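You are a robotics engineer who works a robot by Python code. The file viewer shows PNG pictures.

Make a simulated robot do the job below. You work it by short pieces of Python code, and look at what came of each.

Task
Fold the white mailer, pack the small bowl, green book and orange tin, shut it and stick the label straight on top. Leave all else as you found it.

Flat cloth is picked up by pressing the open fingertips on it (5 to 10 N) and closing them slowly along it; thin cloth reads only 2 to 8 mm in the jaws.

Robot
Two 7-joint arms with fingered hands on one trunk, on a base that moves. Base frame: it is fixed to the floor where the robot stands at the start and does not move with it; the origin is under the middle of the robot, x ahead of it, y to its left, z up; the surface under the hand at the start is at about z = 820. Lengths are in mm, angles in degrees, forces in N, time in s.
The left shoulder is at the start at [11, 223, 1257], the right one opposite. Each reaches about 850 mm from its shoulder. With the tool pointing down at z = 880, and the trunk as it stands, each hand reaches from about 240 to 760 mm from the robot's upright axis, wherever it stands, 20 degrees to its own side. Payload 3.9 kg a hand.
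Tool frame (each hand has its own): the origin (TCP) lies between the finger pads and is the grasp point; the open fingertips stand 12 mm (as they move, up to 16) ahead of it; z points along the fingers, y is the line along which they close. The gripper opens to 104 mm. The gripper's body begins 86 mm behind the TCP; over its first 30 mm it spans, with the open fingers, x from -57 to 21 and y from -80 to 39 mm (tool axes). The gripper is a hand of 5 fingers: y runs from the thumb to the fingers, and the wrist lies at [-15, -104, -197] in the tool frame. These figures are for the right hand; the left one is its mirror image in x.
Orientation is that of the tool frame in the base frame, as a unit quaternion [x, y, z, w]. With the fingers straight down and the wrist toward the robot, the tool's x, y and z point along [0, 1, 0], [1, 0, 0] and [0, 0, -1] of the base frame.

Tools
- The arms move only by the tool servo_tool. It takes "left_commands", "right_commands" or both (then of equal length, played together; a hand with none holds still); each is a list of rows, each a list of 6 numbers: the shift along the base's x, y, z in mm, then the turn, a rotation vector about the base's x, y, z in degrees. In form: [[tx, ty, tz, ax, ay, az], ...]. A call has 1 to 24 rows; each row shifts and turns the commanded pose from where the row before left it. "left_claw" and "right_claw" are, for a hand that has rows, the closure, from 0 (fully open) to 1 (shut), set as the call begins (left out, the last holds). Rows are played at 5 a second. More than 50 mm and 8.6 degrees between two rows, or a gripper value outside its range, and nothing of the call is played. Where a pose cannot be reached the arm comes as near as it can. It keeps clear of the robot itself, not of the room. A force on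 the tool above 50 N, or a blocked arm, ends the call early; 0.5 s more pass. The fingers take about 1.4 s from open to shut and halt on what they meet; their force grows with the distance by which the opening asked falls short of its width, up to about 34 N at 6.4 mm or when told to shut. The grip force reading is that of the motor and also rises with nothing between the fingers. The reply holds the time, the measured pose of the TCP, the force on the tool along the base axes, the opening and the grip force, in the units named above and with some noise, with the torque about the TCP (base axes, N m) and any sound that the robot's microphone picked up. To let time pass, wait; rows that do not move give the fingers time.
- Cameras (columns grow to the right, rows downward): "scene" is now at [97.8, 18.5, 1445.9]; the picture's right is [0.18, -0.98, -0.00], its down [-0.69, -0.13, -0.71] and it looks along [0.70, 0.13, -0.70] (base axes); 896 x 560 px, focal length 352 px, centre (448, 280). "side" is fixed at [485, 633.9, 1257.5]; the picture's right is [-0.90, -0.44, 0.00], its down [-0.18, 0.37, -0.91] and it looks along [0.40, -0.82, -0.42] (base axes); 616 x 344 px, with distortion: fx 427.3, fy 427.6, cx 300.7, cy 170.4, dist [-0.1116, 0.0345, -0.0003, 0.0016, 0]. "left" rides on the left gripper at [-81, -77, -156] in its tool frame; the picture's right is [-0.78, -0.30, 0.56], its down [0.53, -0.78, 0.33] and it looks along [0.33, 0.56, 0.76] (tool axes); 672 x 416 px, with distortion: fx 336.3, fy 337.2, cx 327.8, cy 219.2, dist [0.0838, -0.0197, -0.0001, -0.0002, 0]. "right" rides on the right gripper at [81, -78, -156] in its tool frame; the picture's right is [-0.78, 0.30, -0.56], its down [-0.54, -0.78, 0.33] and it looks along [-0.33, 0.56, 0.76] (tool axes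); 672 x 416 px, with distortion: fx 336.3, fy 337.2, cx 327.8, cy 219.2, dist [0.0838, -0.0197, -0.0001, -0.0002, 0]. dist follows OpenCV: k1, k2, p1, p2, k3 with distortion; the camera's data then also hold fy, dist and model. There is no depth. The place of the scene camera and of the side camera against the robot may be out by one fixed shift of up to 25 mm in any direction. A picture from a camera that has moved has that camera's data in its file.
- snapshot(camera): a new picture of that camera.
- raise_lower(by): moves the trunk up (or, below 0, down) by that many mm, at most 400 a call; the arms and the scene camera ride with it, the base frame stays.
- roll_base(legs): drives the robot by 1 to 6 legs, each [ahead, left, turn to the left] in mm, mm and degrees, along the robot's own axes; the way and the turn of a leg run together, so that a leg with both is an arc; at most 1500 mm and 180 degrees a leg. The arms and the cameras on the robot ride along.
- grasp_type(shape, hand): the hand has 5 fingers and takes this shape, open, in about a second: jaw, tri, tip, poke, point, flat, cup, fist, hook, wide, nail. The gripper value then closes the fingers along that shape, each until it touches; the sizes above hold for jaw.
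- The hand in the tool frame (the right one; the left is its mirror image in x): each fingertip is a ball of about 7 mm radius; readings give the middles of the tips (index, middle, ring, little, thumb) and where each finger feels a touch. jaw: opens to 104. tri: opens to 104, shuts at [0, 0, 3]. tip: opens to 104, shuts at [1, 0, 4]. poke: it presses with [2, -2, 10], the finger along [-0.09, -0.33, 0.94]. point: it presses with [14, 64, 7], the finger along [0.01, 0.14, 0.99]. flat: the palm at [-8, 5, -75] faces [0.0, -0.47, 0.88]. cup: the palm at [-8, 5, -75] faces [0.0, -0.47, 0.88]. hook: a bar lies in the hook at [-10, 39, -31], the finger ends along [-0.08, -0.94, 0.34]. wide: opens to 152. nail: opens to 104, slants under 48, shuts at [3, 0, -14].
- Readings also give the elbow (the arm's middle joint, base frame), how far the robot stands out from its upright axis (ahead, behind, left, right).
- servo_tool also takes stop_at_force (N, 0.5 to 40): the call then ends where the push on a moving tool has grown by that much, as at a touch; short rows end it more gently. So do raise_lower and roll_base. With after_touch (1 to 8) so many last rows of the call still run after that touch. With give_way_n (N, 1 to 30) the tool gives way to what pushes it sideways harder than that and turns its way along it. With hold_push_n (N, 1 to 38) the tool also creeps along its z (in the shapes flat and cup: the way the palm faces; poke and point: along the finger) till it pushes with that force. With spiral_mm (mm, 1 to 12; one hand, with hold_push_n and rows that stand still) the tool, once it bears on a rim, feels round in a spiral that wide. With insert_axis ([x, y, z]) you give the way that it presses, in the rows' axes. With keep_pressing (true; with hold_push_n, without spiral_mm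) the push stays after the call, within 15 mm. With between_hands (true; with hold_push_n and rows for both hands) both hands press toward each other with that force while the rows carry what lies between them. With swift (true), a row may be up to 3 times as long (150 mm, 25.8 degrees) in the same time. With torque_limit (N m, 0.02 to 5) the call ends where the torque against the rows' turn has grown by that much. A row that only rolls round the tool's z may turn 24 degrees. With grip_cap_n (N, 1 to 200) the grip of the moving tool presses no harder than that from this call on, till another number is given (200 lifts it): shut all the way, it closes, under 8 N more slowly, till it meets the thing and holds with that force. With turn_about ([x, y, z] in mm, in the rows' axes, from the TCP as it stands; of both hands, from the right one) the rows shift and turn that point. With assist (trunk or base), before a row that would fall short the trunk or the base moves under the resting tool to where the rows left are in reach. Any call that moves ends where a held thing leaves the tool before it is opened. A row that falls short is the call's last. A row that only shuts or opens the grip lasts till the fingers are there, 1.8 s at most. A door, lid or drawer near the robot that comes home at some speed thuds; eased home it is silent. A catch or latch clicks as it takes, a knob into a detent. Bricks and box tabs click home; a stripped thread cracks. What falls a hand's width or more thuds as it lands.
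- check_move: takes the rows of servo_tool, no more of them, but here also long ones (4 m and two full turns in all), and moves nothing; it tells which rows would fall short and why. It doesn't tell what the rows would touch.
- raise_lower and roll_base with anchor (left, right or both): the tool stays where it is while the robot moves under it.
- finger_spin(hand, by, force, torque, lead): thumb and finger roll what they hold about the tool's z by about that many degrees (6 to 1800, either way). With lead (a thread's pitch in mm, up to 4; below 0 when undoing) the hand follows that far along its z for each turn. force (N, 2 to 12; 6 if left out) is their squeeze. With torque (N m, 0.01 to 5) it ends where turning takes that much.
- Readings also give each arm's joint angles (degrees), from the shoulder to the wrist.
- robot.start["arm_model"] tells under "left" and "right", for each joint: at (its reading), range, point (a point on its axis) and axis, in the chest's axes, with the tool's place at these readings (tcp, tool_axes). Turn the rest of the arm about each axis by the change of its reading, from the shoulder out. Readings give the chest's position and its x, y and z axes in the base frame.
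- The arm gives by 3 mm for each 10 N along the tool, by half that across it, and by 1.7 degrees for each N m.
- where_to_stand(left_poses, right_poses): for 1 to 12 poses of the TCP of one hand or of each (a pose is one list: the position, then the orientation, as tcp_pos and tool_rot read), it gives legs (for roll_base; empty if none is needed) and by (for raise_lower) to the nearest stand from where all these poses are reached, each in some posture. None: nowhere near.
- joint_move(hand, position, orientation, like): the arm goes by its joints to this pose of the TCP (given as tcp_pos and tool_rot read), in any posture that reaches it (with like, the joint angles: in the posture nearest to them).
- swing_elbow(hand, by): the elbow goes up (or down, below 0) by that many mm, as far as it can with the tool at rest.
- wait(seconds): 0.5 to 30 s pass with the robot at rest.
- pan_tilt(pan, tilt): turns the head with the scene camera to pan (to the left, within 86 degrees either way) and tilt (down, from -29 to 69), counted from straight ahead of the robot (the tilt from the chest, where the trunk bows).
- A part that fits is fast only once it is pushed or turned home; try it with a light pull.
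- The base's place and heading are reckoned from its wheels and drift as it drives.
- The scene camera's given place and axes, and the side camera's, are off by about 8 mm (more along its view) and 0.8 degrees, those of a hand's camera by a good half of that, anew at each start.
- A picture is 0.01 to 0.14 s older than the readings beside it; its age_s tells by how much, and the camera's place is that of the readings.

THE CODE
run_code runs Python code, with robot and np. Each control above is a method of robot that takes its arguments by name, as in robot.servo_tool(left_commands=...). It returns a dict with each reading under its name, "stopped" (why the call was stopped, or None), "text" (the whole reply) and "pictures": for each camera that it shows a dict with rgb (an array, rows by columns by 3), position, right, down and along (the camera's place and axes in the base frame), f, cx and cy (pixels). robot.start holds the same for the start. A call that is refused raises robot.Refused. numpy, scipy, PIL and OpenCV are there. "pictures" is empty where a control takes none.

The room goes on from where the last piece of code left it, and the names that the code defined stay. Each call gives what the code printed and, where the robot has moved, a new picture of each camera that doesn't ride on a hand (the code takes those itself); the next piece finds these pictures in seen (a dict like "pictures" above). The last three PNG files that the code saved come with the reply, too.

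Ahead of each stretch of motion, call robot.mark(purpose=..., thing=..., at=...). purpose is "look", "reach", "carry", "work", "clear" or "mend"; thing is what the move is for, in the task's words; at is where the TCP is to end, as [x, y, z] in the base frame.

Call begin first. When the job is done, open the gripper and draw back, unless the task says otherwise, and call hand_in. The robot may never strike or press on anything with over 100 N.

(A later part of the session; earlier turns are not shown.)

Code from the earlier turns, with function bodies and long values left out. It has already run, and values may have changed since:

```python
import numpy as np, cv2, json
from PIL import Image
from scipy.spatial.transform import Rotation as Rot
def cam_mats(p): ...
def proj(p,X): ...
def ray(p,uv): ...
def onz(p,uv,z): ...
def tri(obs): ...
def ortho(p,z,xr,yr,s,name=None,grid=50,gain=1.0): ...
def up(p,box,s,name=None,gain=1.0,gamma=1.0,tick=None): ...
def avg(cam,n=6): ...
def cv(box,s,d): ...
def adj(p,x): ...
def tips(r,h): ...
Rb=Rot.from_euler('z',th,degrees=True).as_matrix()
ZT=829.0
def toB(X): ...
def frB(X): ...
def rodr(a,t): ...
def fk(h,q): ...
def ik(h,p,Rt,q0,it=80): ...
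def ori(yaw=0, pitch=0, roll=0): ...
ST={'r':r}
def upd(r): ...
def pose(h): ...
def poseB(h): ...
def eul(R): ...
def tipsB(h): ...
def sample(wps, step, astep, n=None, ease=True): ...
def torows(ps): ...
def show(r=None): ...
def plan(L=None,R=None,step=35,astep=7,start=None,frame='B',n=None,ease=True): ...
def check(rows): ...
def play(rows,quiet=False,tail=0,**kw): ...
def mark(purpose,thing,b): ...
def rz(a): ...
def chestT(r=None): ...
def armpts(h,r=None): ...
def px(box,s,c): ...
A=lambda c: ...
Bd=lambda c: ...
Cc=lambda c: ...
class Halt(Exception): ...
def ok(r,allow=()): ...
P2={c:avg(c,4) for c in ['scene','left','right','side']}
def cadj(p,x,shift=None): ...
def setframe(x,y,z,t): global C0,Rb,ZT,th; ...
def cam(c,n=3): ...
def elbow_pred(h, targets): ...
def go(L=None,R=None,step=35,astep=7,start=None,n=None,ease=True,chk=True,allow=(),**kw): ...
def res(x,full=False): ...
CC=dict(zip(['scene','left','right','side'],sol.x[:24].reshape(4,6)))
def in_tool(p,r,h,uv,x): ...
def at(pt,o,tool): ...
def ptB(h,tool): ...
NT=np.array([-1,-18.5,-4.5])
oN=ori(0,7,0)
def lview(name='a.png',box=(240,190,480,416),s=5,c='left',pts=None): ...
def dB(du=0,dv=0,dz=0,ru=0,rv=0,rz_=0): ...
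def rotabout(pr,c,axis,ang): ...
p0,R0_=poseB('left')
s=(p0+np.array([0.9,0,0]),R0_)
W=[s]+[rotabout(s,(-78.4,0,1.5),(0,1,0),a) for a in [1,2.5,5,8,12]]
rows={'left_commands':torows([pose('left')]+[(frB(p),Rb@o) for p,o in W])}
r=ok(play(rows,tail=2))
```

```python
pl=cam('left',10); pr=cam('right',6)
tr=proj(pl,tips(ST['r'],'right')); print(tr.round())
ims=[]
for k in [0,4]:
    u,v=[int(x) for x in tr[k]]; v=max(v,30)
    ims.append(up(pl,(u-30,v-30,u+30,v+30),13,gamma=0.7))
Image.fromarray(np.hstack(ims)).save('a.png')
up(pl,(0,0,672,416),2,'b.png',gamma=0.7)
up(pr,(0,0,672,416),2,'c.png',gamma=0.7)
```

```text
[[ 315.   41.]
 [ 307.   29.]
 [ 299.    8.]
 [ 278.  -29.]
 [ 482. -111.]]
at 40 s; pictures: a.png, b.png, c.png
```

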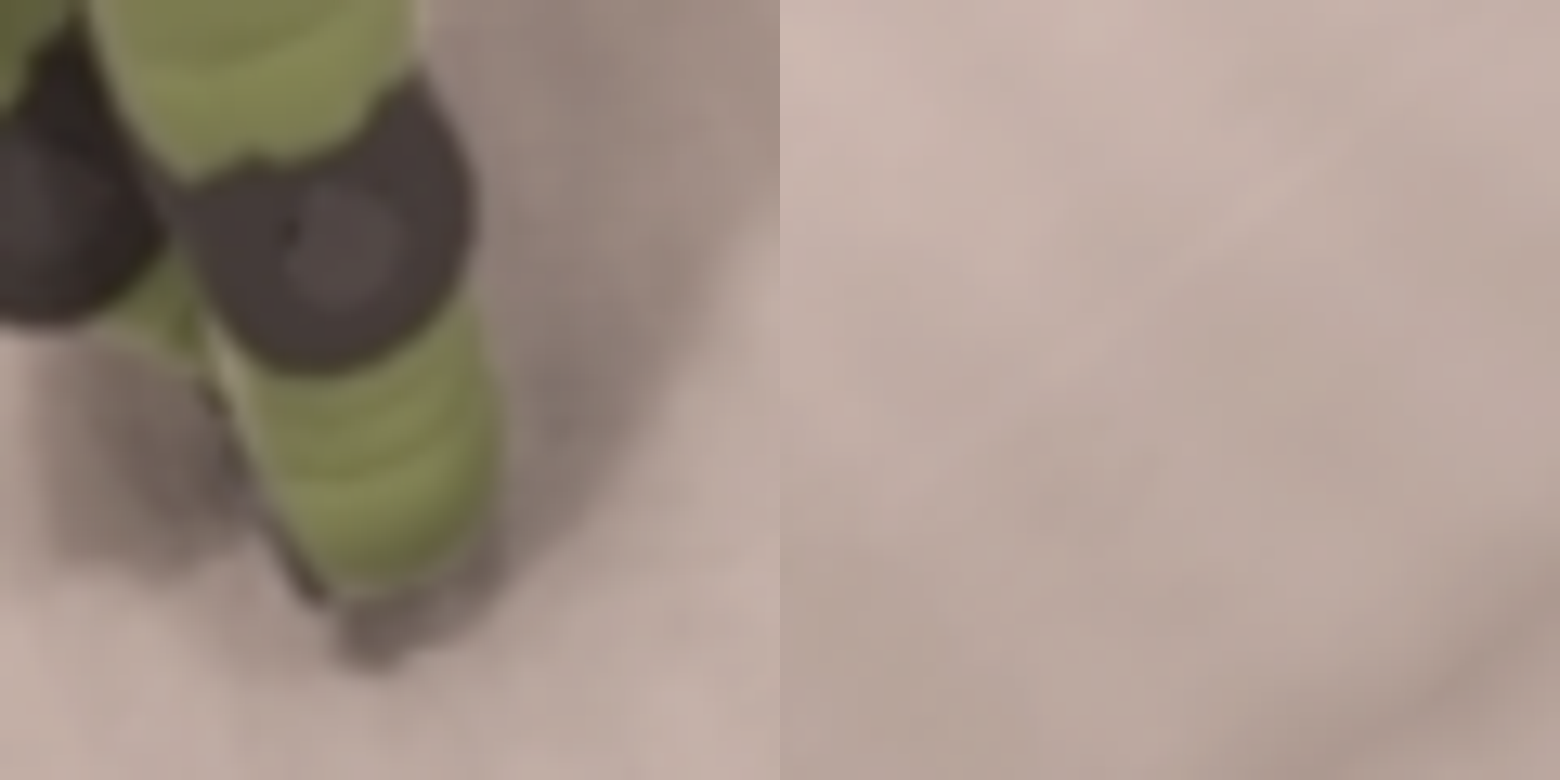

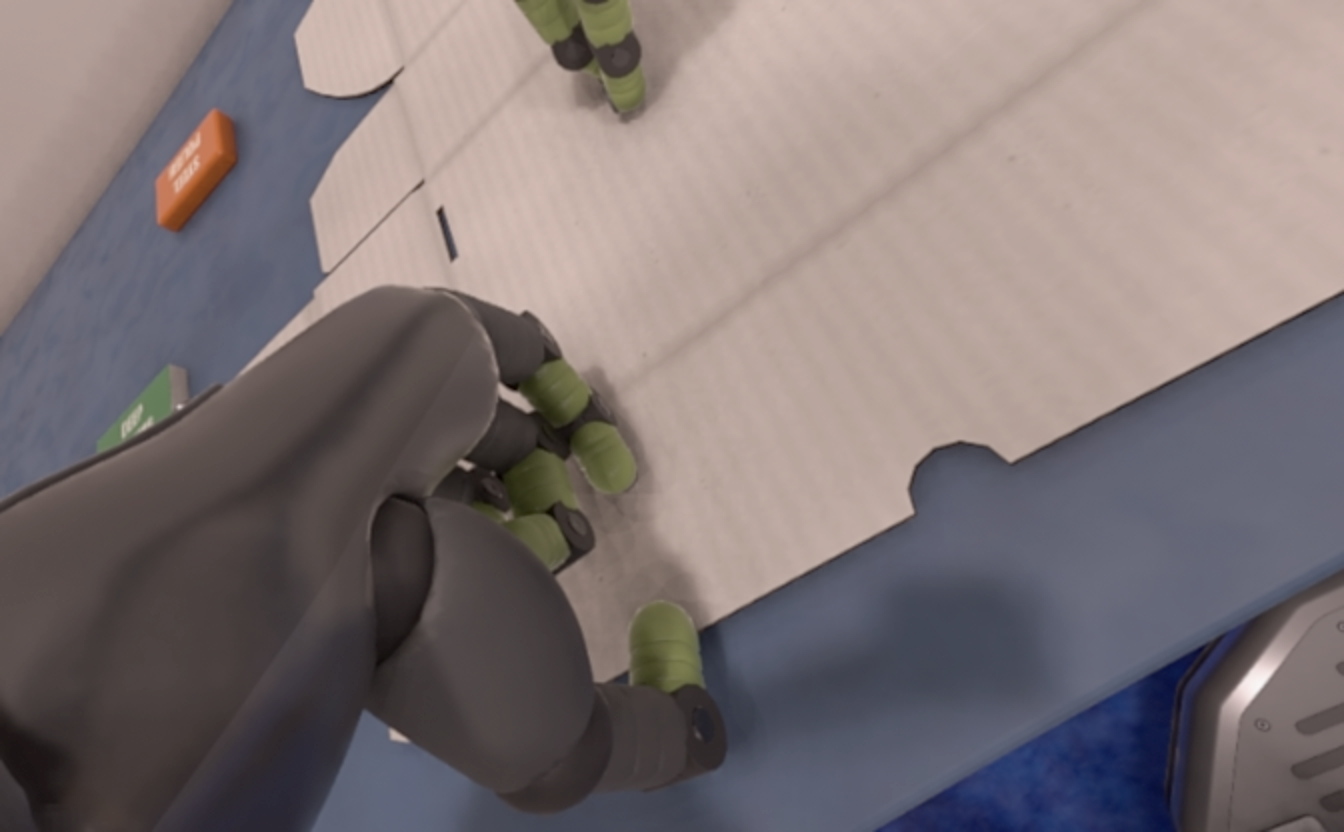

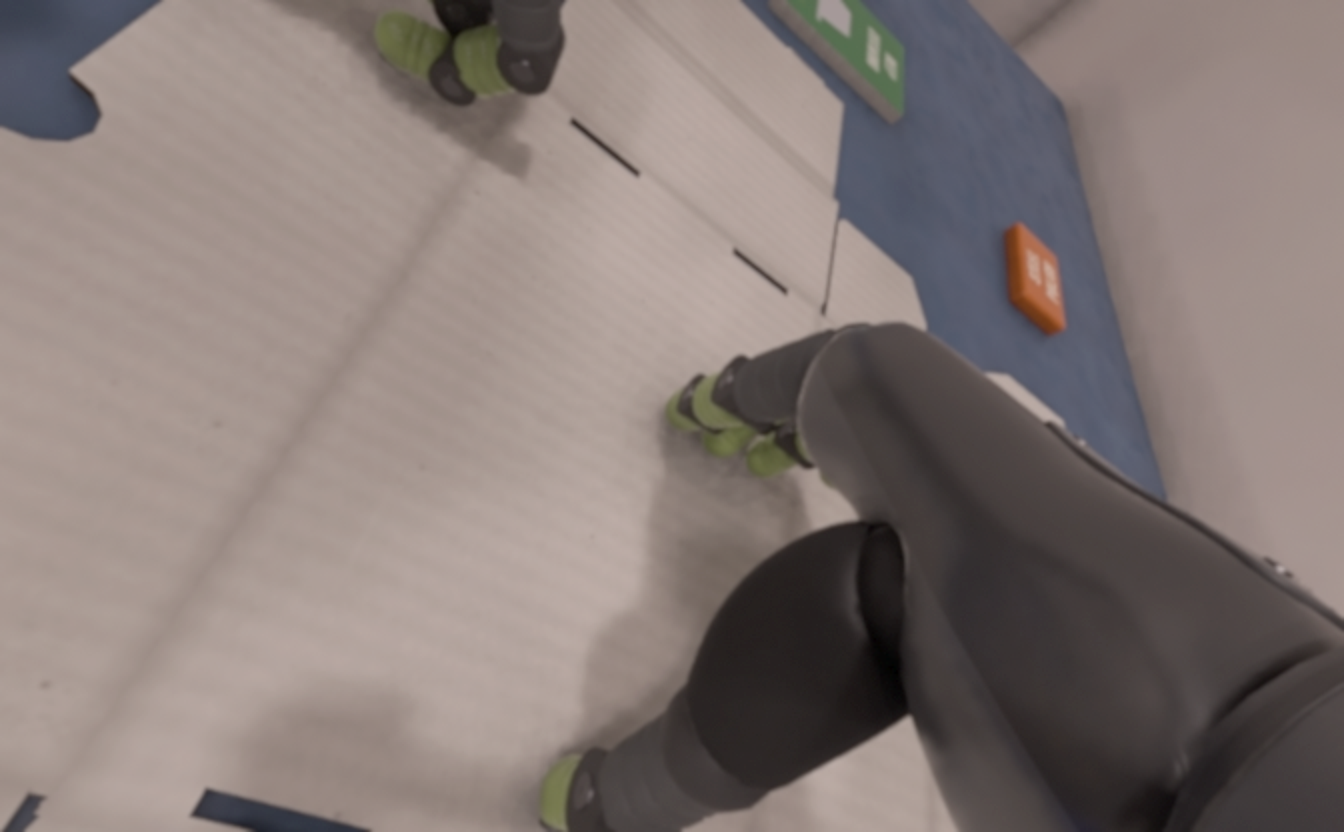

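```python
r=ST['r']; Rm=Rot.from_quat(r['right_tool_rot']).as_matrix(); tc=Rm.T@(pl['position']-np.array(r['right_tcp_pos'])); print('cam in right tool',tc.round())
u0,v0=int(tr[0][0])-30,int(tr[0][1])-30
f=lambda c:(u0+c[0]/13-.5,v0+c[1]/13-.5)
for n,c,x in [('ball centre',(388,483),5.5),('DIP cap',(345,245),12.5),('nail start',(255,510),5.5),('nail start',(255,510),8.5),('nail end',(322,603),5.5),('nail end',(322,603),9),('ball right',(500,470),5.5),('ball left',(275,490),5.5)]:
    print(n,x,in_tool(pl,r,'right',f(c),x).round(1))
print(r['right_fingertips'])
up(pr,(170,0,300,70),12,'a.png',gamma=0.7)
# board thickness from the slot wall and the notch
up(pr,(0,20,70,80),16,'b.png',gamma=0.7,tick=10)
for uv in [(36,37),(44,46)]: print(toB(onz(pr,[uv],ZT+2)).round(1),toB(onz(pr,[uv],ZT)).round(1))
print(proj(pr,frB([[-148,10,2],[-148,10,0]])))
```

```text
cam in right tool [ 212.   22. -151.]
ball centre 5.5 [ 5.5 60.6  5.5]
DIP cap 12.5 [ 12.5  54.1 -11.2]
nail start 5.5 [ 5.5 66.7  1.7]
nail start 8.5 [ 8.5 66.1 -0.5]
nail end 5.5 [ 5.5 67.2  8.5]
nail end 9 [ 9.  66.4  5.8]
ball right 5.5 [ 5.5 55.7  9.2]
ball left 5.5 [ 5.5 65.3  1.6]
[[5.5, 57.6, 2.7], [-11.3, 59.8, 4.1], [-28.1, 58.3, 0.2], [-43.2, 57.2, -18.6], [1.8, -56.0, 2.1]]
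[[-153.1   14.4    2. ]] [[-154.1   15.9    0. ]]
[[-148.9   12.4    2. ]] [[-149.9   13.9    0. ]]
[[42.85929636 50.3458806 ]
 [43.0871423  53.46380421]]
at 40 s; pictures: a.png, b.png
```

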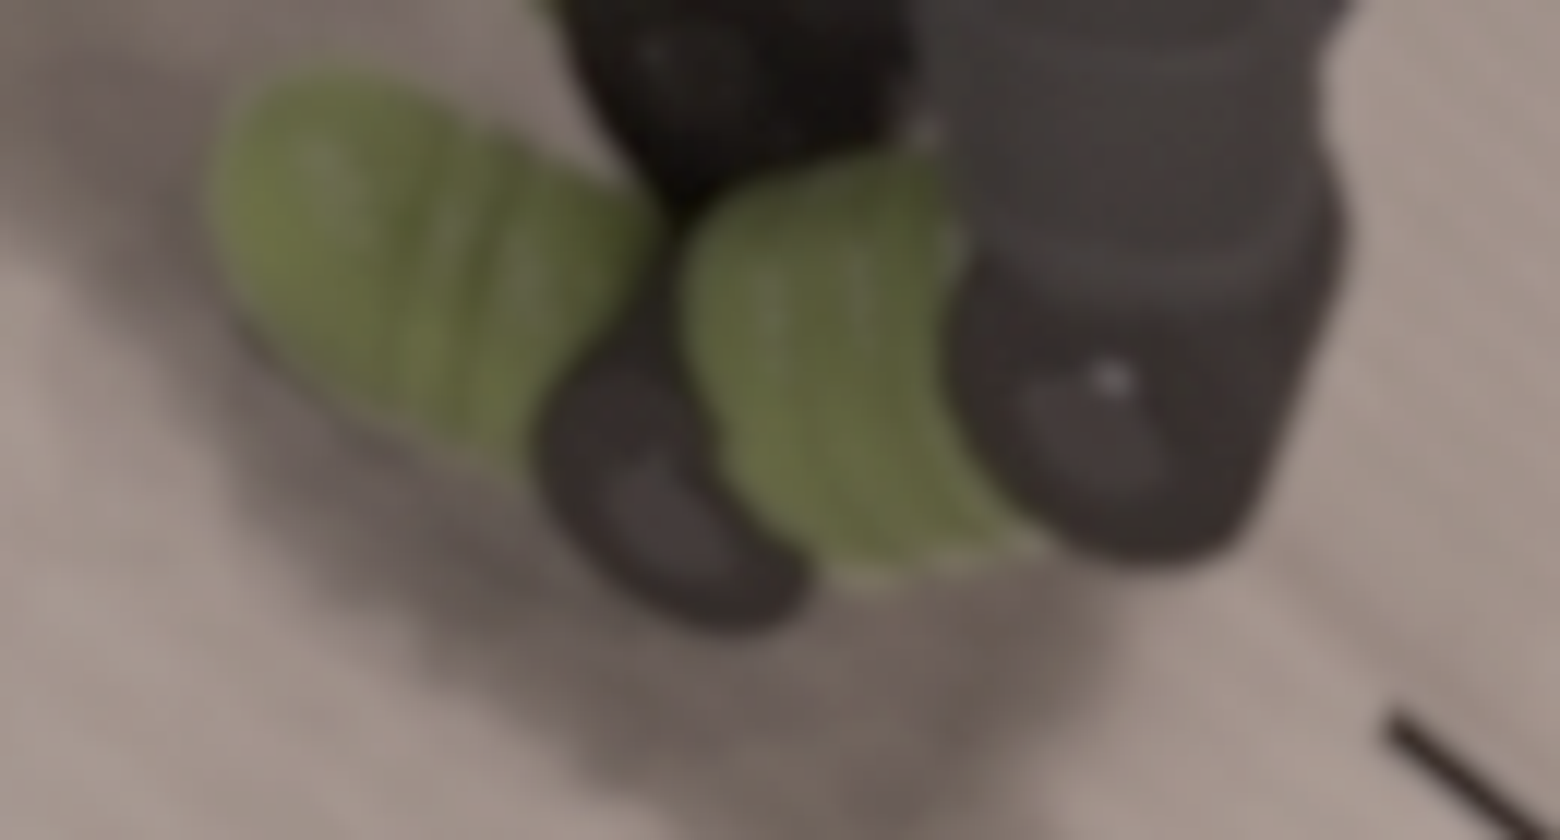

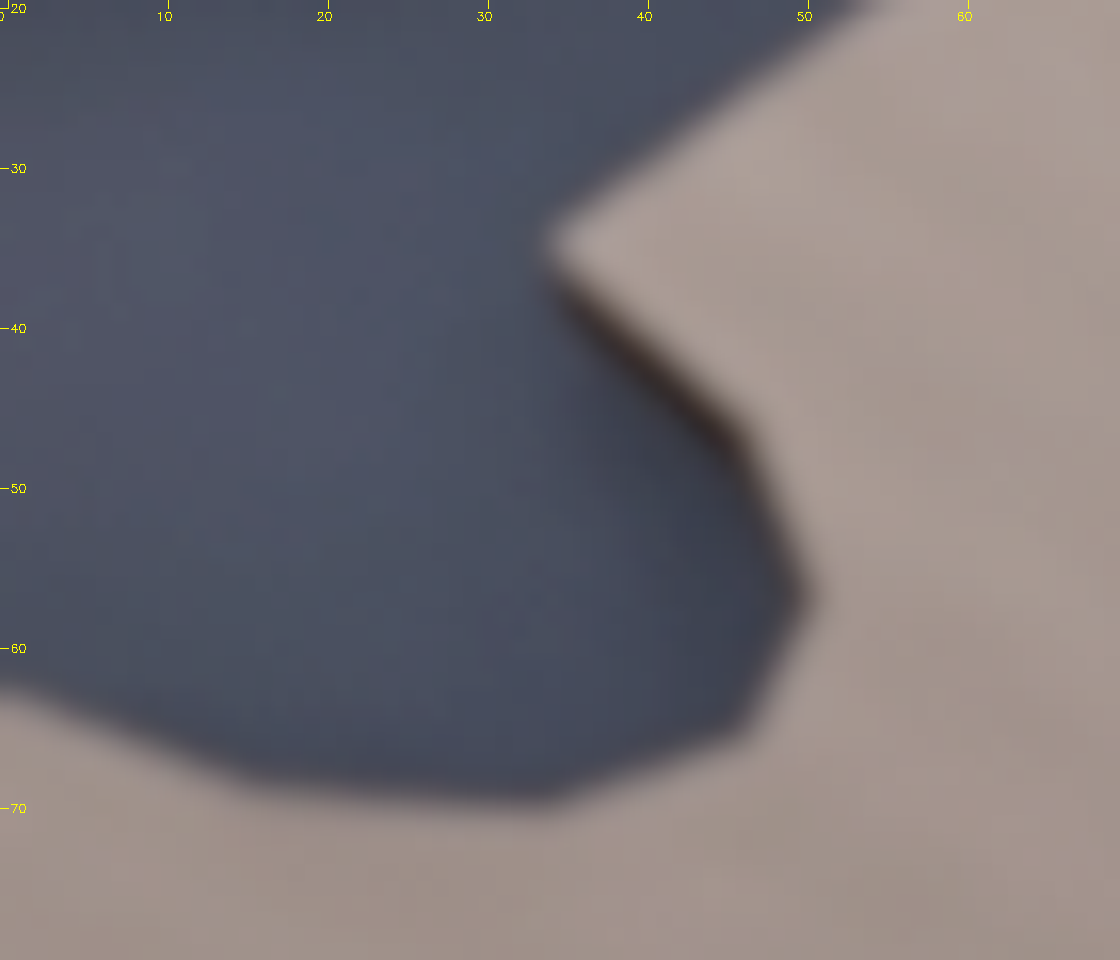

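```python
print(ST['r']['left_elbow'],ST['r']['right_elbow'],ST['r']['robot x, y, heading'])
psc=cam('scene',2)
def orthoB(p,z,ur,vr,s,name=None,grid=50,gain=1.2,gamma=0.85):
    us=np.arange(ur[1],ur[0],-1/s); vs=np.arange(vr[1],vr[0],-1/s)
    U,V=np.meshgrid(us,vs,indexing='ij')
    uv=proj(p,frB(np.stack([U,V,np.full_like(U,z)],-1))).astype(np.float32)
    im=cv2.remap(p['rgb'],uv[...,0],uv[...,1],cv2.INTER_CUBIC)
    im=(np.clip(im/255*gain,0,1)**gamma*255).astype(np.uint8)
    if grid:
        for x in np.arange(np.ceil(ur[0]/grid)*grid,ur[1],grid):
            r_=int(round((ur[1]-x)*s)); cv2.putText(im,str(int(x)),(2,r_+4),0,0.45,(255,255,0),1)
            for y in np.arange(np.ceil(vr[0]/grid)*grid,vr[1],grid):
                c=int(round((vr[1]-y)*s)); cv2.drawMarker(im,(c,r_),(0,255,255),cv2.MARKER_CROSS,7,1)
        for y in np.arange(np.ceil(vr[0]/grid)*grid,vr[1],grid):
            c=int(round((vr[1]-y)*s)); cv2.putText(im,str(int(y)),(c-14,12),0,0.45,(255,255,0),1)
    if name: Image.fromarray(im).save(name)
    return im
orthoB(cadj(P2['scene'],CC['scene']),0,(-300,450),(-550,450),1.6,'a.png')
orthoB(pl,0,(-260,-60),(-80,120),4,'b.png',grid=20)
orthoB(cadj(P2['right'],CC['right']),0,(-120,260),(-340,-40),3,'c.png',grid=20)
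```

```text
[477.6, 423.1, 1090.1] [393.9, -317.9, 1083.6] [232.5, -5.9, -24.2]
at 42 s; pictures: a.png, b.png, c.png
```

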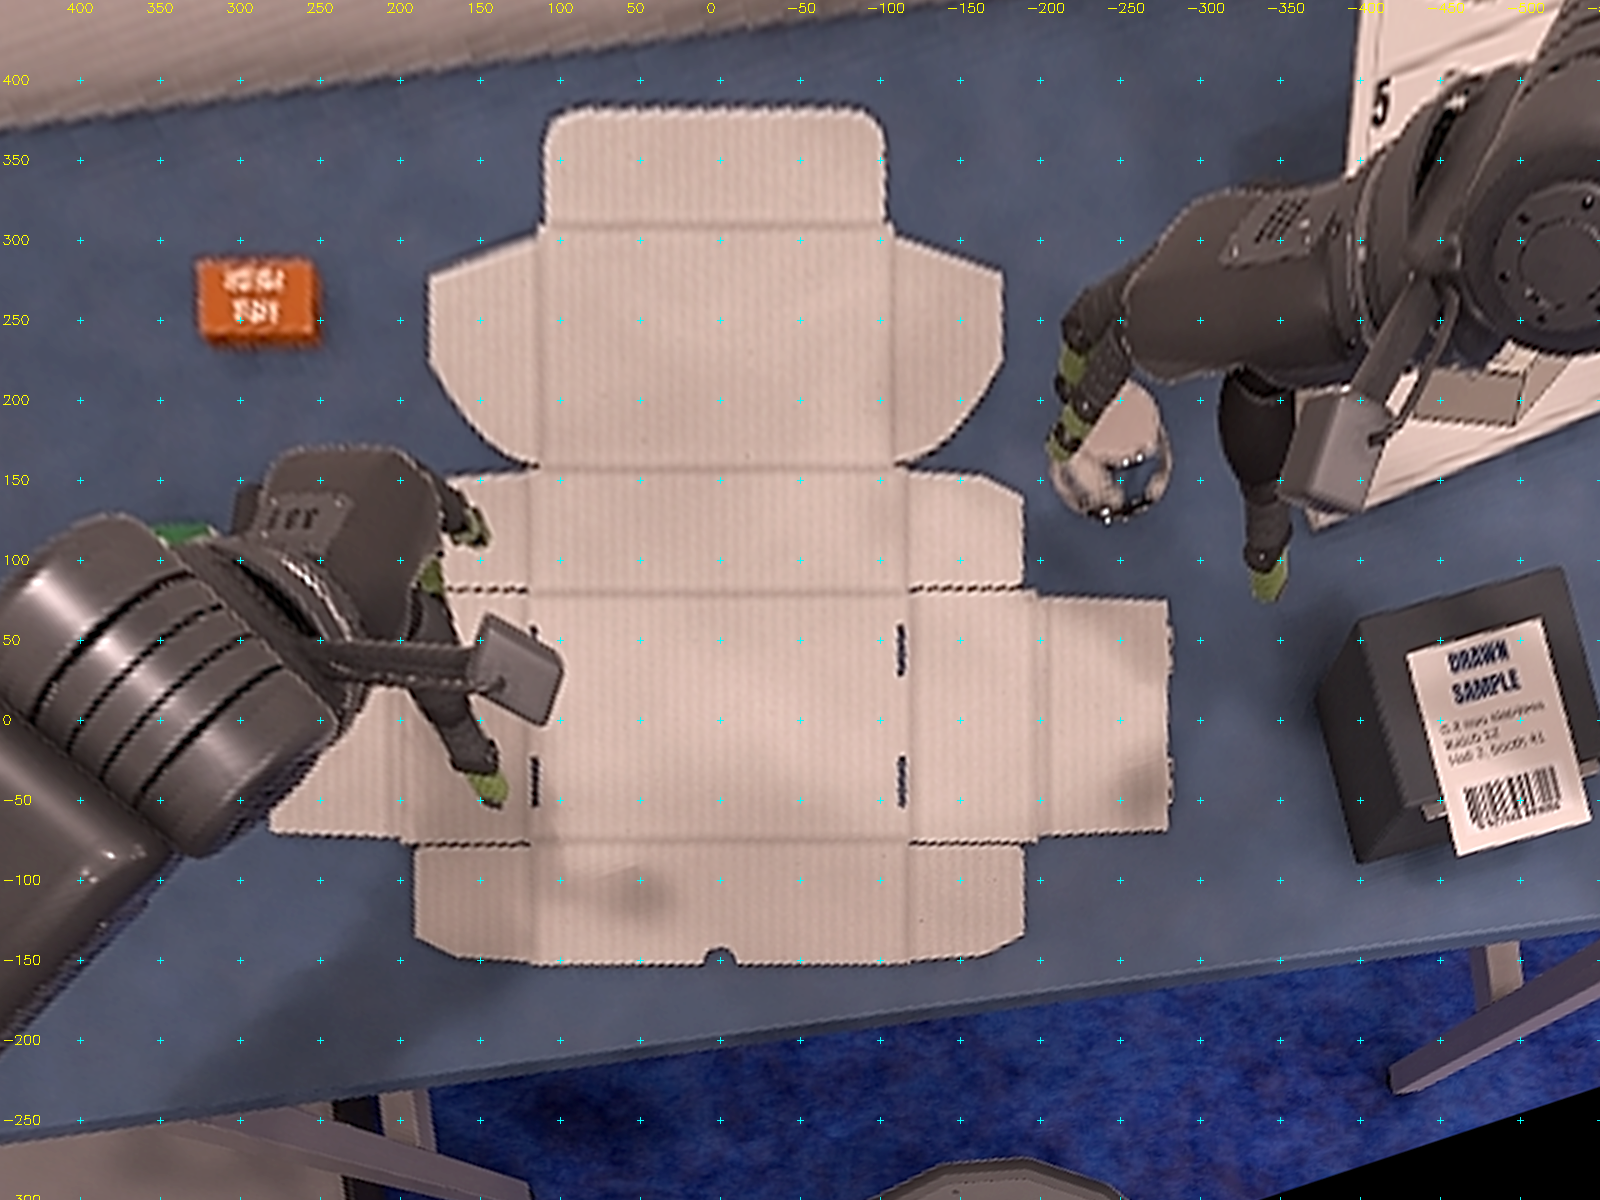

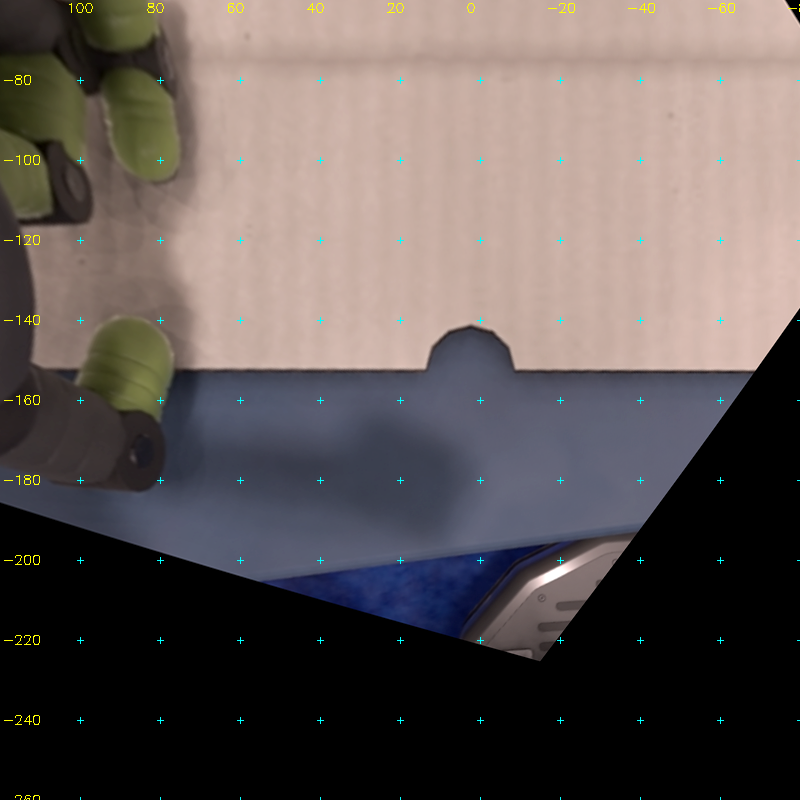

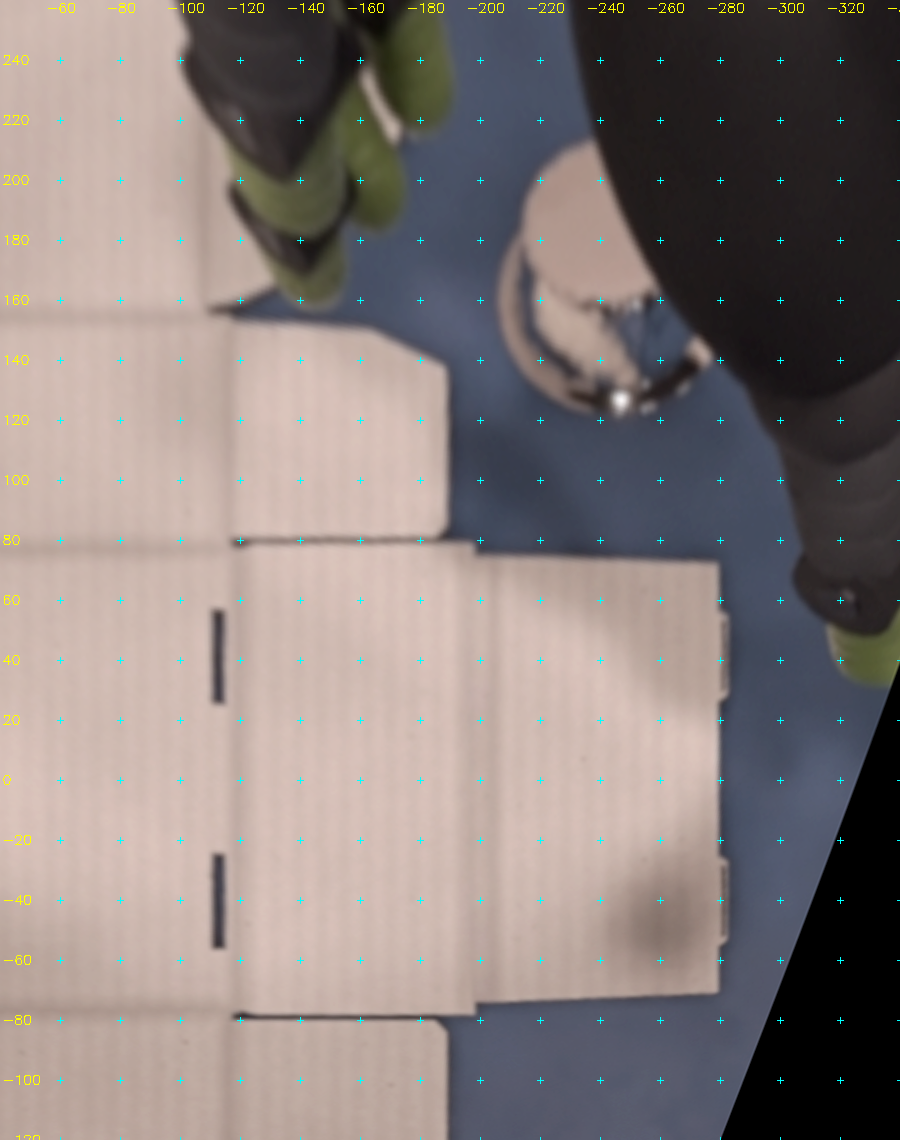

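```python
mark('carry','white mailer',(-135,-40,12))
r=ok(upd(robot.swing_elbow(hand='left',by=70))); print(r['left_elbow'])
x0,y0,h0=r['robot x, y, heading']; rb=toB([x0,y0,ZT]); print(rb)
tb=np.array([-149,22,0])+rz(7.5)@rb; print(tb)
dw=frB(tb)-np.array([x0,y0,ZT]); d=rz(h0+7.5/2).T@dw
print(d)
r=upd(robot.roll_base(legs=[[float(d[0]),float(d[1]),7.5]])); show(); print(r['robot x, y, heading'],toB([*r['robot x, y, heading'][:2],ZT]),r['left_elbow'])
psc=cam('scene',2); pl=cam('left',2); pr=cam('right',2)
orthoB(psc,2,(-400,350),(-550,450),1.6,'a.png')
```

```text
[544.9, 411.2, 1154.3]
[-442.04121065 -191.66663269    0.        ]
[-562.24197107 -225.72485411    0.        ]
[-123.67100903  -17.71064028    0.        ]
t 46.0 stopped None
l B [-286.9   78.9    7.6] ypr [ 7.3 -5.   0.1] F [ 0.4 -0.  -0.2] M [-0.01 -0.    0.02] w 33.4 g 0.0 nail
r B [-124.9  -14.1   12.4] ypr [92.9  1.5 -0.4] F [-1.3 -1.5  8.3] M [ 0.38 -0.01  0.09] w 103.6 g 0.0 jaw
  | right_touch: [-, [-7.8, 61.3, 11.0], -, -, [-0.9, -59.3, 7.9]]
  | stops so far: 2
[114.5, 21.0, -17.0] [-558.79127552 -223.55757738    0.        ] [367.1, 475.4, 1154.8]
at 46 s; pictures: scene, side, a.png
```

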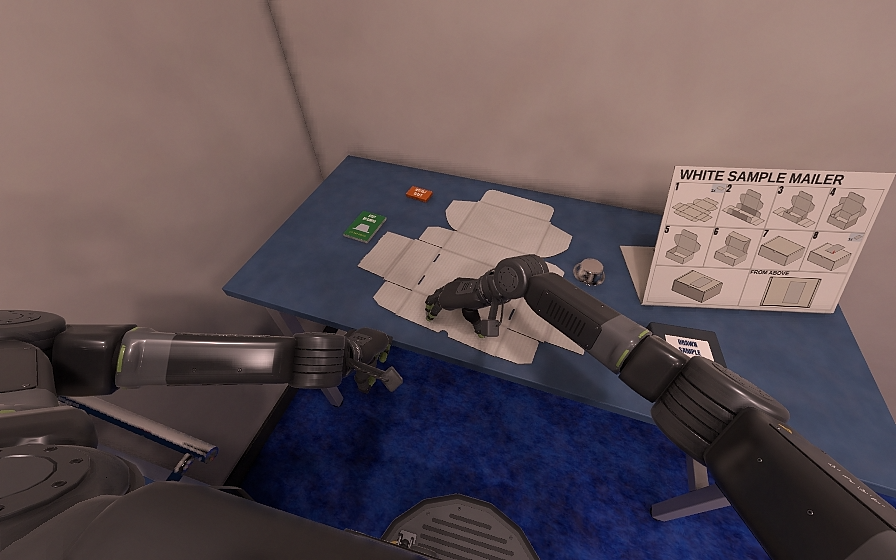

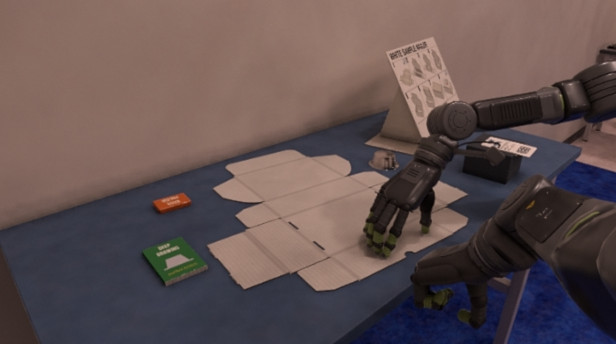

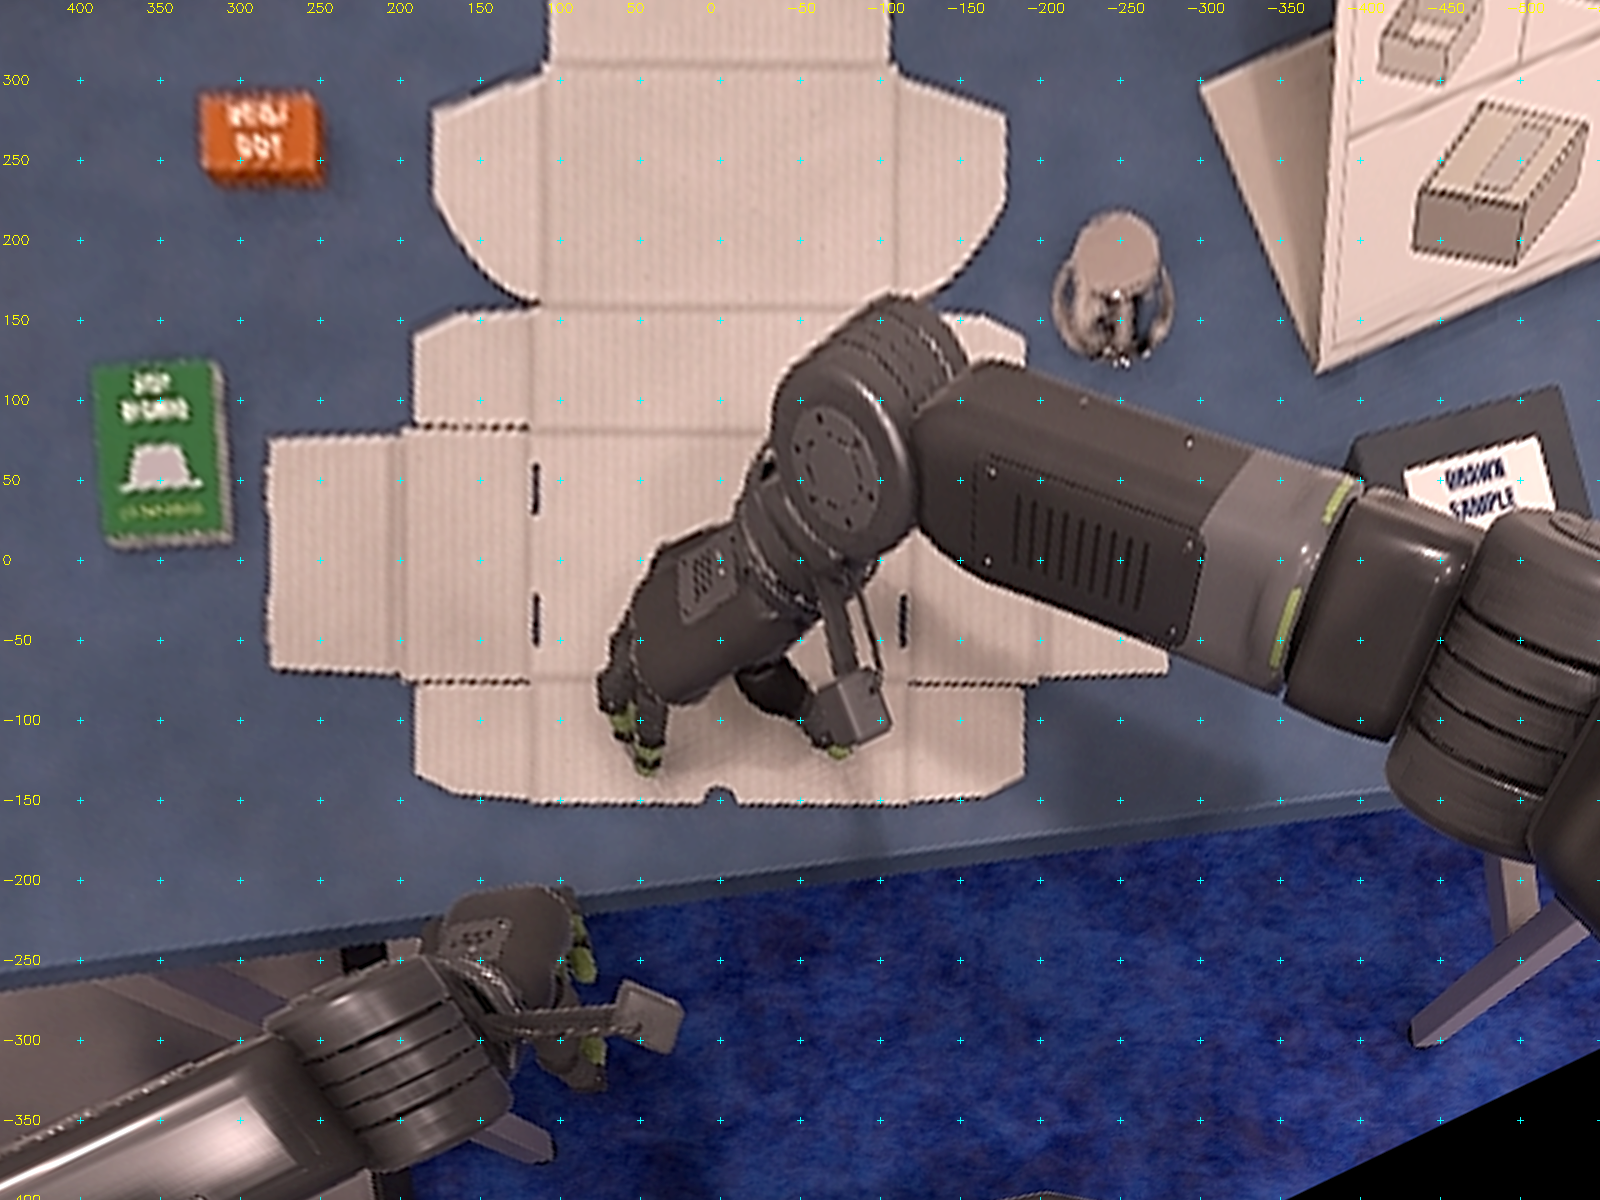

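```python
mark('mend','white mailer, drag to the table edge',(-133,-14,12))
r=ok(play({'right_commands':[dB(-1.5)]*5},hold_push_n=8))
print(r['right_fingertips'])
pr=cam('right',2); pl=cam('left',2)
orthoB(pr,2,(-260,100),(-160,200),3,'a.png',grid=20)
up(pl,(0,0,672,416),2,'b.png',gamma=0.7)
```

```text
t 47.5 stopped None
l B [-286.1   78.1    6.7] ypr [ 7.3 -5.   0.1] F [-0.2 -0.1 -0.1] M [ 0.01  0.03 -0.05] w 33.4 g 0.0 nail
r B [-128.5  -14.    12.6] ypr [92.9  1.8 -0.7] F [ 2.3 -1.4  8.7] M [ 0.11 -0.06 -0.03] w 97.6 g 0.0 jaw
  | right_touch: [-, [-7.0, 63.7, 10.7], -, -, [-0.1, -60.4, 6.6]]
  | right joints allow a turn about the tool's z of: [90.0, -30.0]
  | stops so far: 2
[[5.5, 57.6, 2.7], [-11.5, 61.3, 4.0], [-28.1, 58.3, 0.2], [-43.2, 57.2, -18.6], [0.0, -60.3, 1.2]]
at 48 s; pictures: scene, side, a.png, b.png
```

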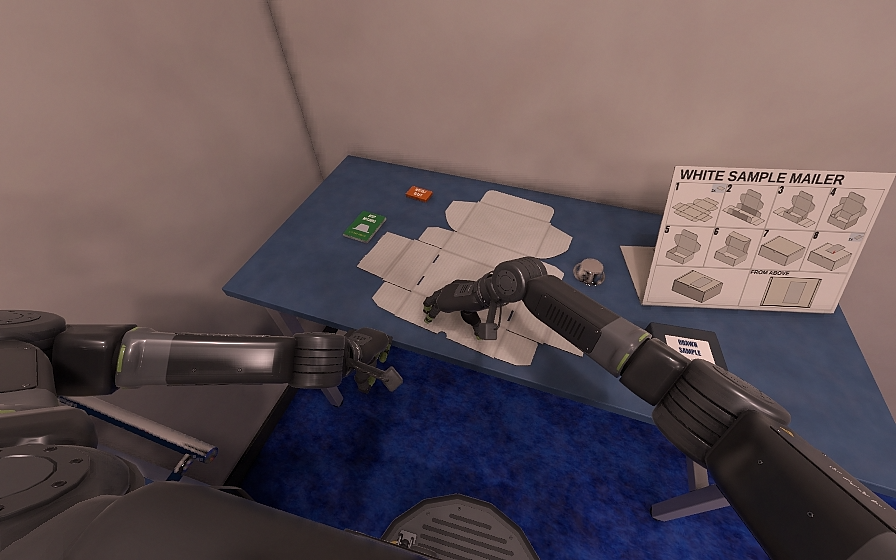

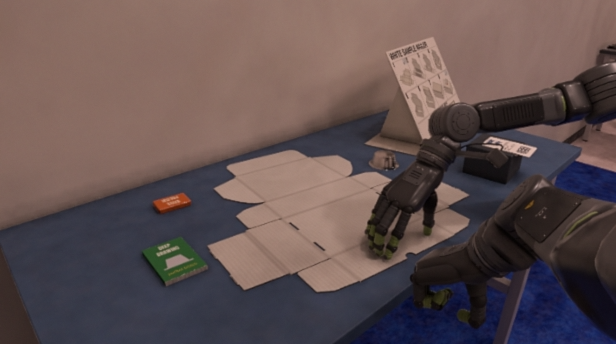

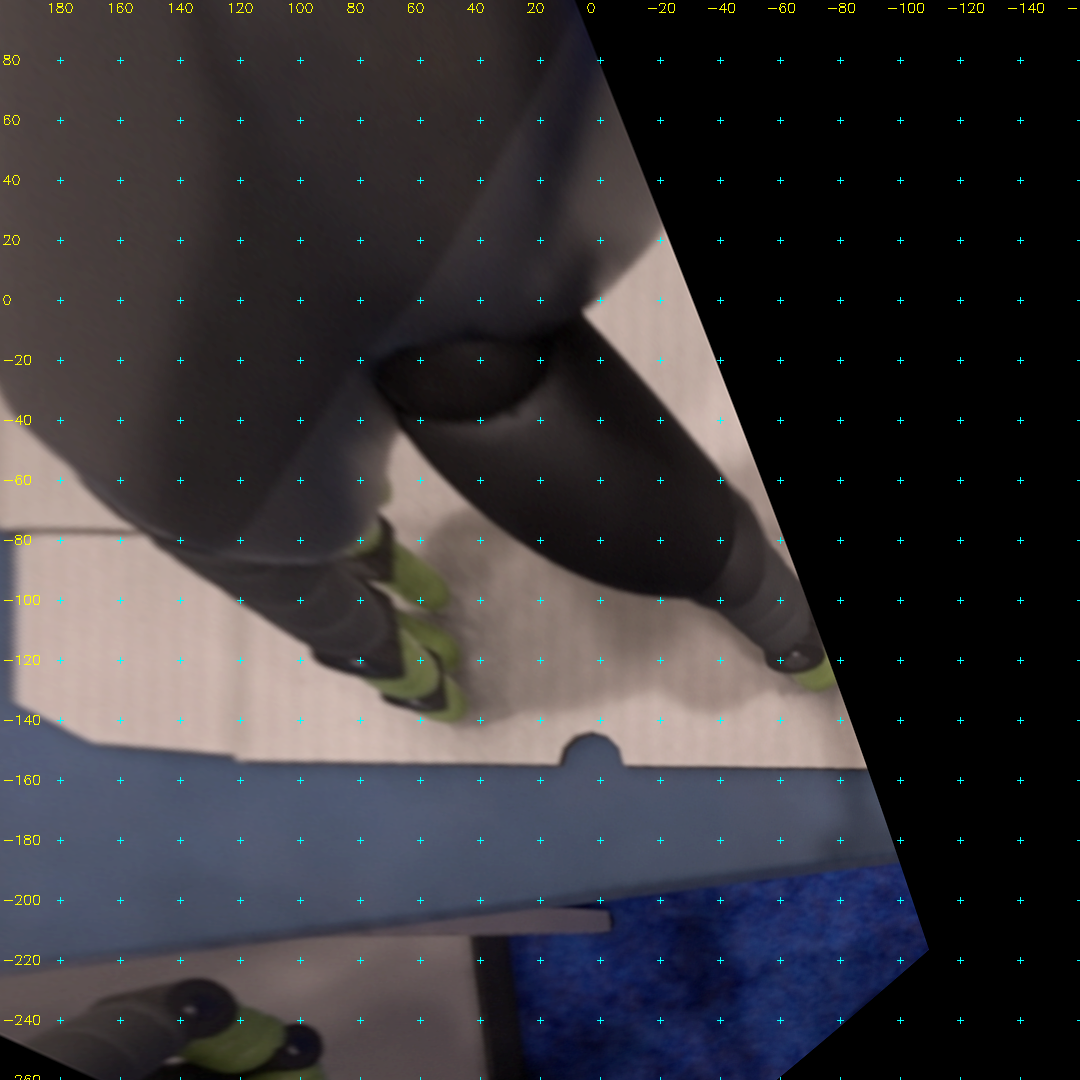

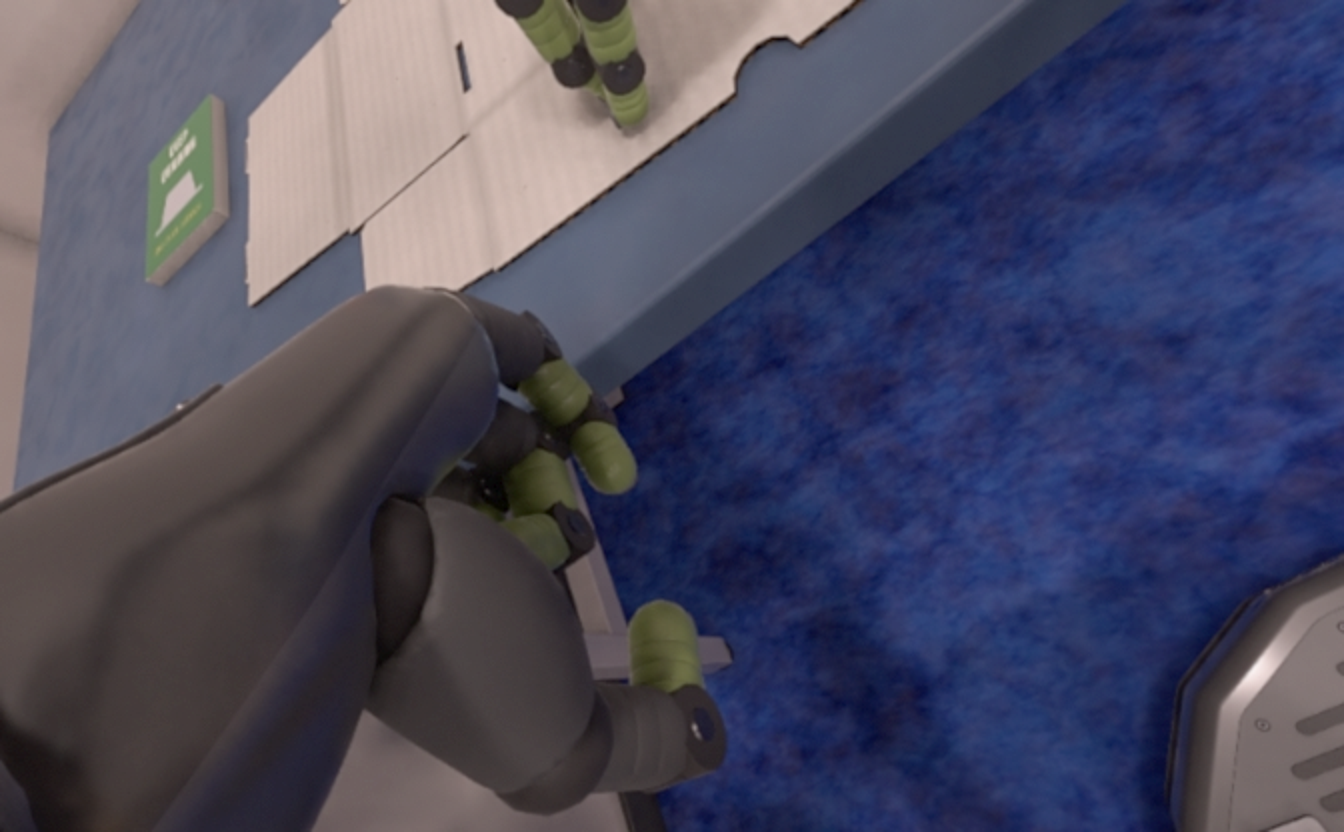

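```python
def newB(p,o):  # pose given in the box frame after the drag -> present frame
    return (np.array([-149,-30,0])+rz(7.5)@np.array(p,float),rz(7.5)@o)
TH=np.array([-1,-30.5,-14.5])   # thumb tip in the nail shape at 46 mm opening
oL=ori(-5,28,0)
Lp=[newB(*at((-165,85,-18),oL,TH))]
oR=ori(68,1,0)
pR=poseB('right')[0]
Rp=[(pR+np.array([15,0,14]),ori(88,1,0)),((-15,-40,28),ori(70,1,0)),((0,-42,19),oR)]
print(elbow_pred('left',Lp),elbow_pred('right',Rp))
check(plan(Lp,Rp))
print(elbow_pred('right',Rp+[((0,-42,12),oR),newB((0,-42,12),oR)]))
```

```text
(array([ 16.,  58., -85., 115., -54., -58., 110.]), array([ 314.,  471., 1092.]), np.float64(1092.0)) (array([ 58.,  -4., -66.,  33.,  71., -43., -32.]), array([ 337., -238., 1115.]), np.float64(1085.0))
CHECK: every row is in reach
left fingertips at the last pose, as now bent (base frame): [[485.0, 115.0, 828.0], [454.0, 142.0, 844.0], [455.0, 159.0, 850.0], [456.0, 171.0, 855.0], [446.0, 134.0, 806.0]]
right fingertips at the last pose, as now bent (base frame): [[731.0, -40.0, 832.0], [742.0, -53.0, 830.0], [753.0, -66.0, 834.0], [761.0, -79.0, 853.0], [645.0, -118.0, 832.0]]
(array([ 47.,  15., -74.,  81.,  52., -47.,  -4.]), array([ 266., -330., 1065.]), np.float64(1065.0))
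at 51 s; pictures: scene, side
```

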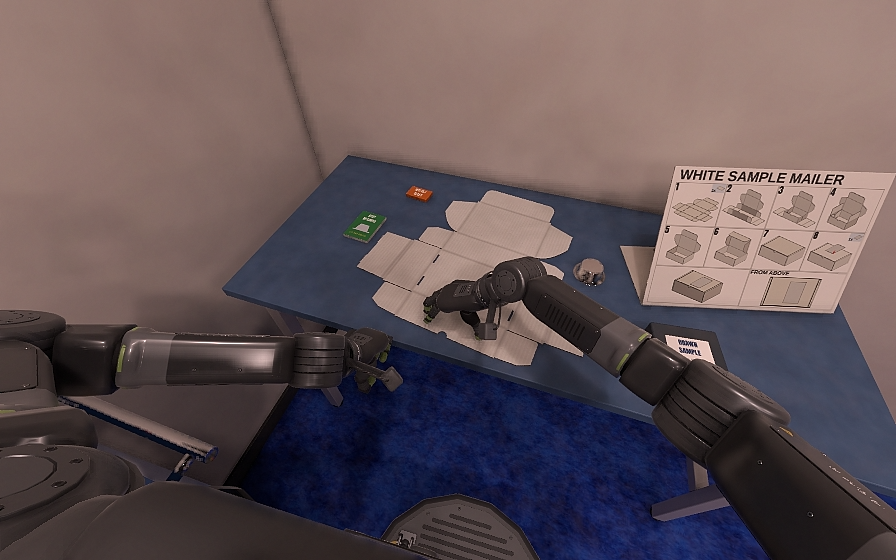

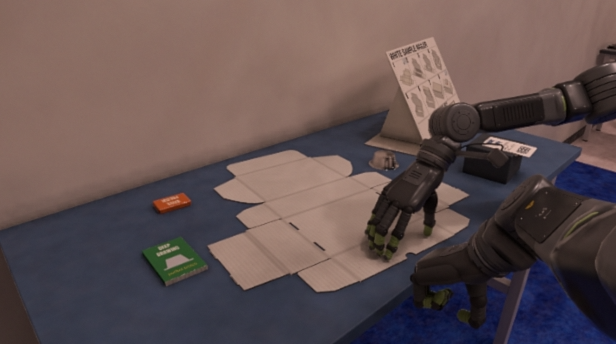

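```python
def cartdist(X):
    q=(np.atleast_2d(X)-np.array([280,345,0]))@rz(-20.6)   # x along the face, y into the cart
    def bd(lo,hi): return np.linalg.norm(np.maximum(np.maximum(np.array(lo)-q,q-np.array(hi)),0),axis=1)
    return np.minimum.reduce([bd((-900,0,0),(0,560,922)),bd((0,70,800),(75,490,915)),bd((-140,90,0),(-70,340,975)),bd((-900,140,0),(-200,400,1000))])
def clear_path(targets,h='left'):
    c,A=chestT(); q=np.array(ST['r'][h+'_joint angles'],float); worst=1e9
    for p,R in sample([pose(h)]+[(frB(p),Rb@o) for p,o in targets],30,7):
        q,e,pts=ik(h,A.T@(p-c),A.T@R,q,it=10); W=pts@A.T+c
        d=min(cartdist(W[3])[0]-88,cartdist(W[5])[0]-75,cartdist(np.linspace(W[3],W[5],8)).min()-55); worst=min(worst,d)
    return round(worst),W[3].round(),W[5].round(),q.round()
print(clear_path(Lp))
assert clear_path(Lp)[0]>35
mark('reach','white mailer',(0,-42,12))
go(Lp,Rp,left_claw=0.56,step=30,astep=6)
print(ST['r']['left_elbow'],ST['r']['left_fingertips'],clear_path([poseB('left')]))
r=ok(play({'right_commands':[dB(0,0,-3),dB(0,0,-2.5),dB(0,0,-1.5),dB(),dB()]},hold_push_n=7))
print(tipsB('right').round(1))
```

```text
(29, array([ 314.,  471., 1092.]), array([313., 216., 929.]), array([ 16.,  58., -85., 115., -54., -58., 110.]))
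Traceback (most recent call last):
  File "code32", line 13, in <module>
    assert clear_path(Lp)[0]>35
           ^^^^^^^^^^^^^^^^^^^^
AssertionError
at 51 s; pictures: none, as the robot has not moved
```

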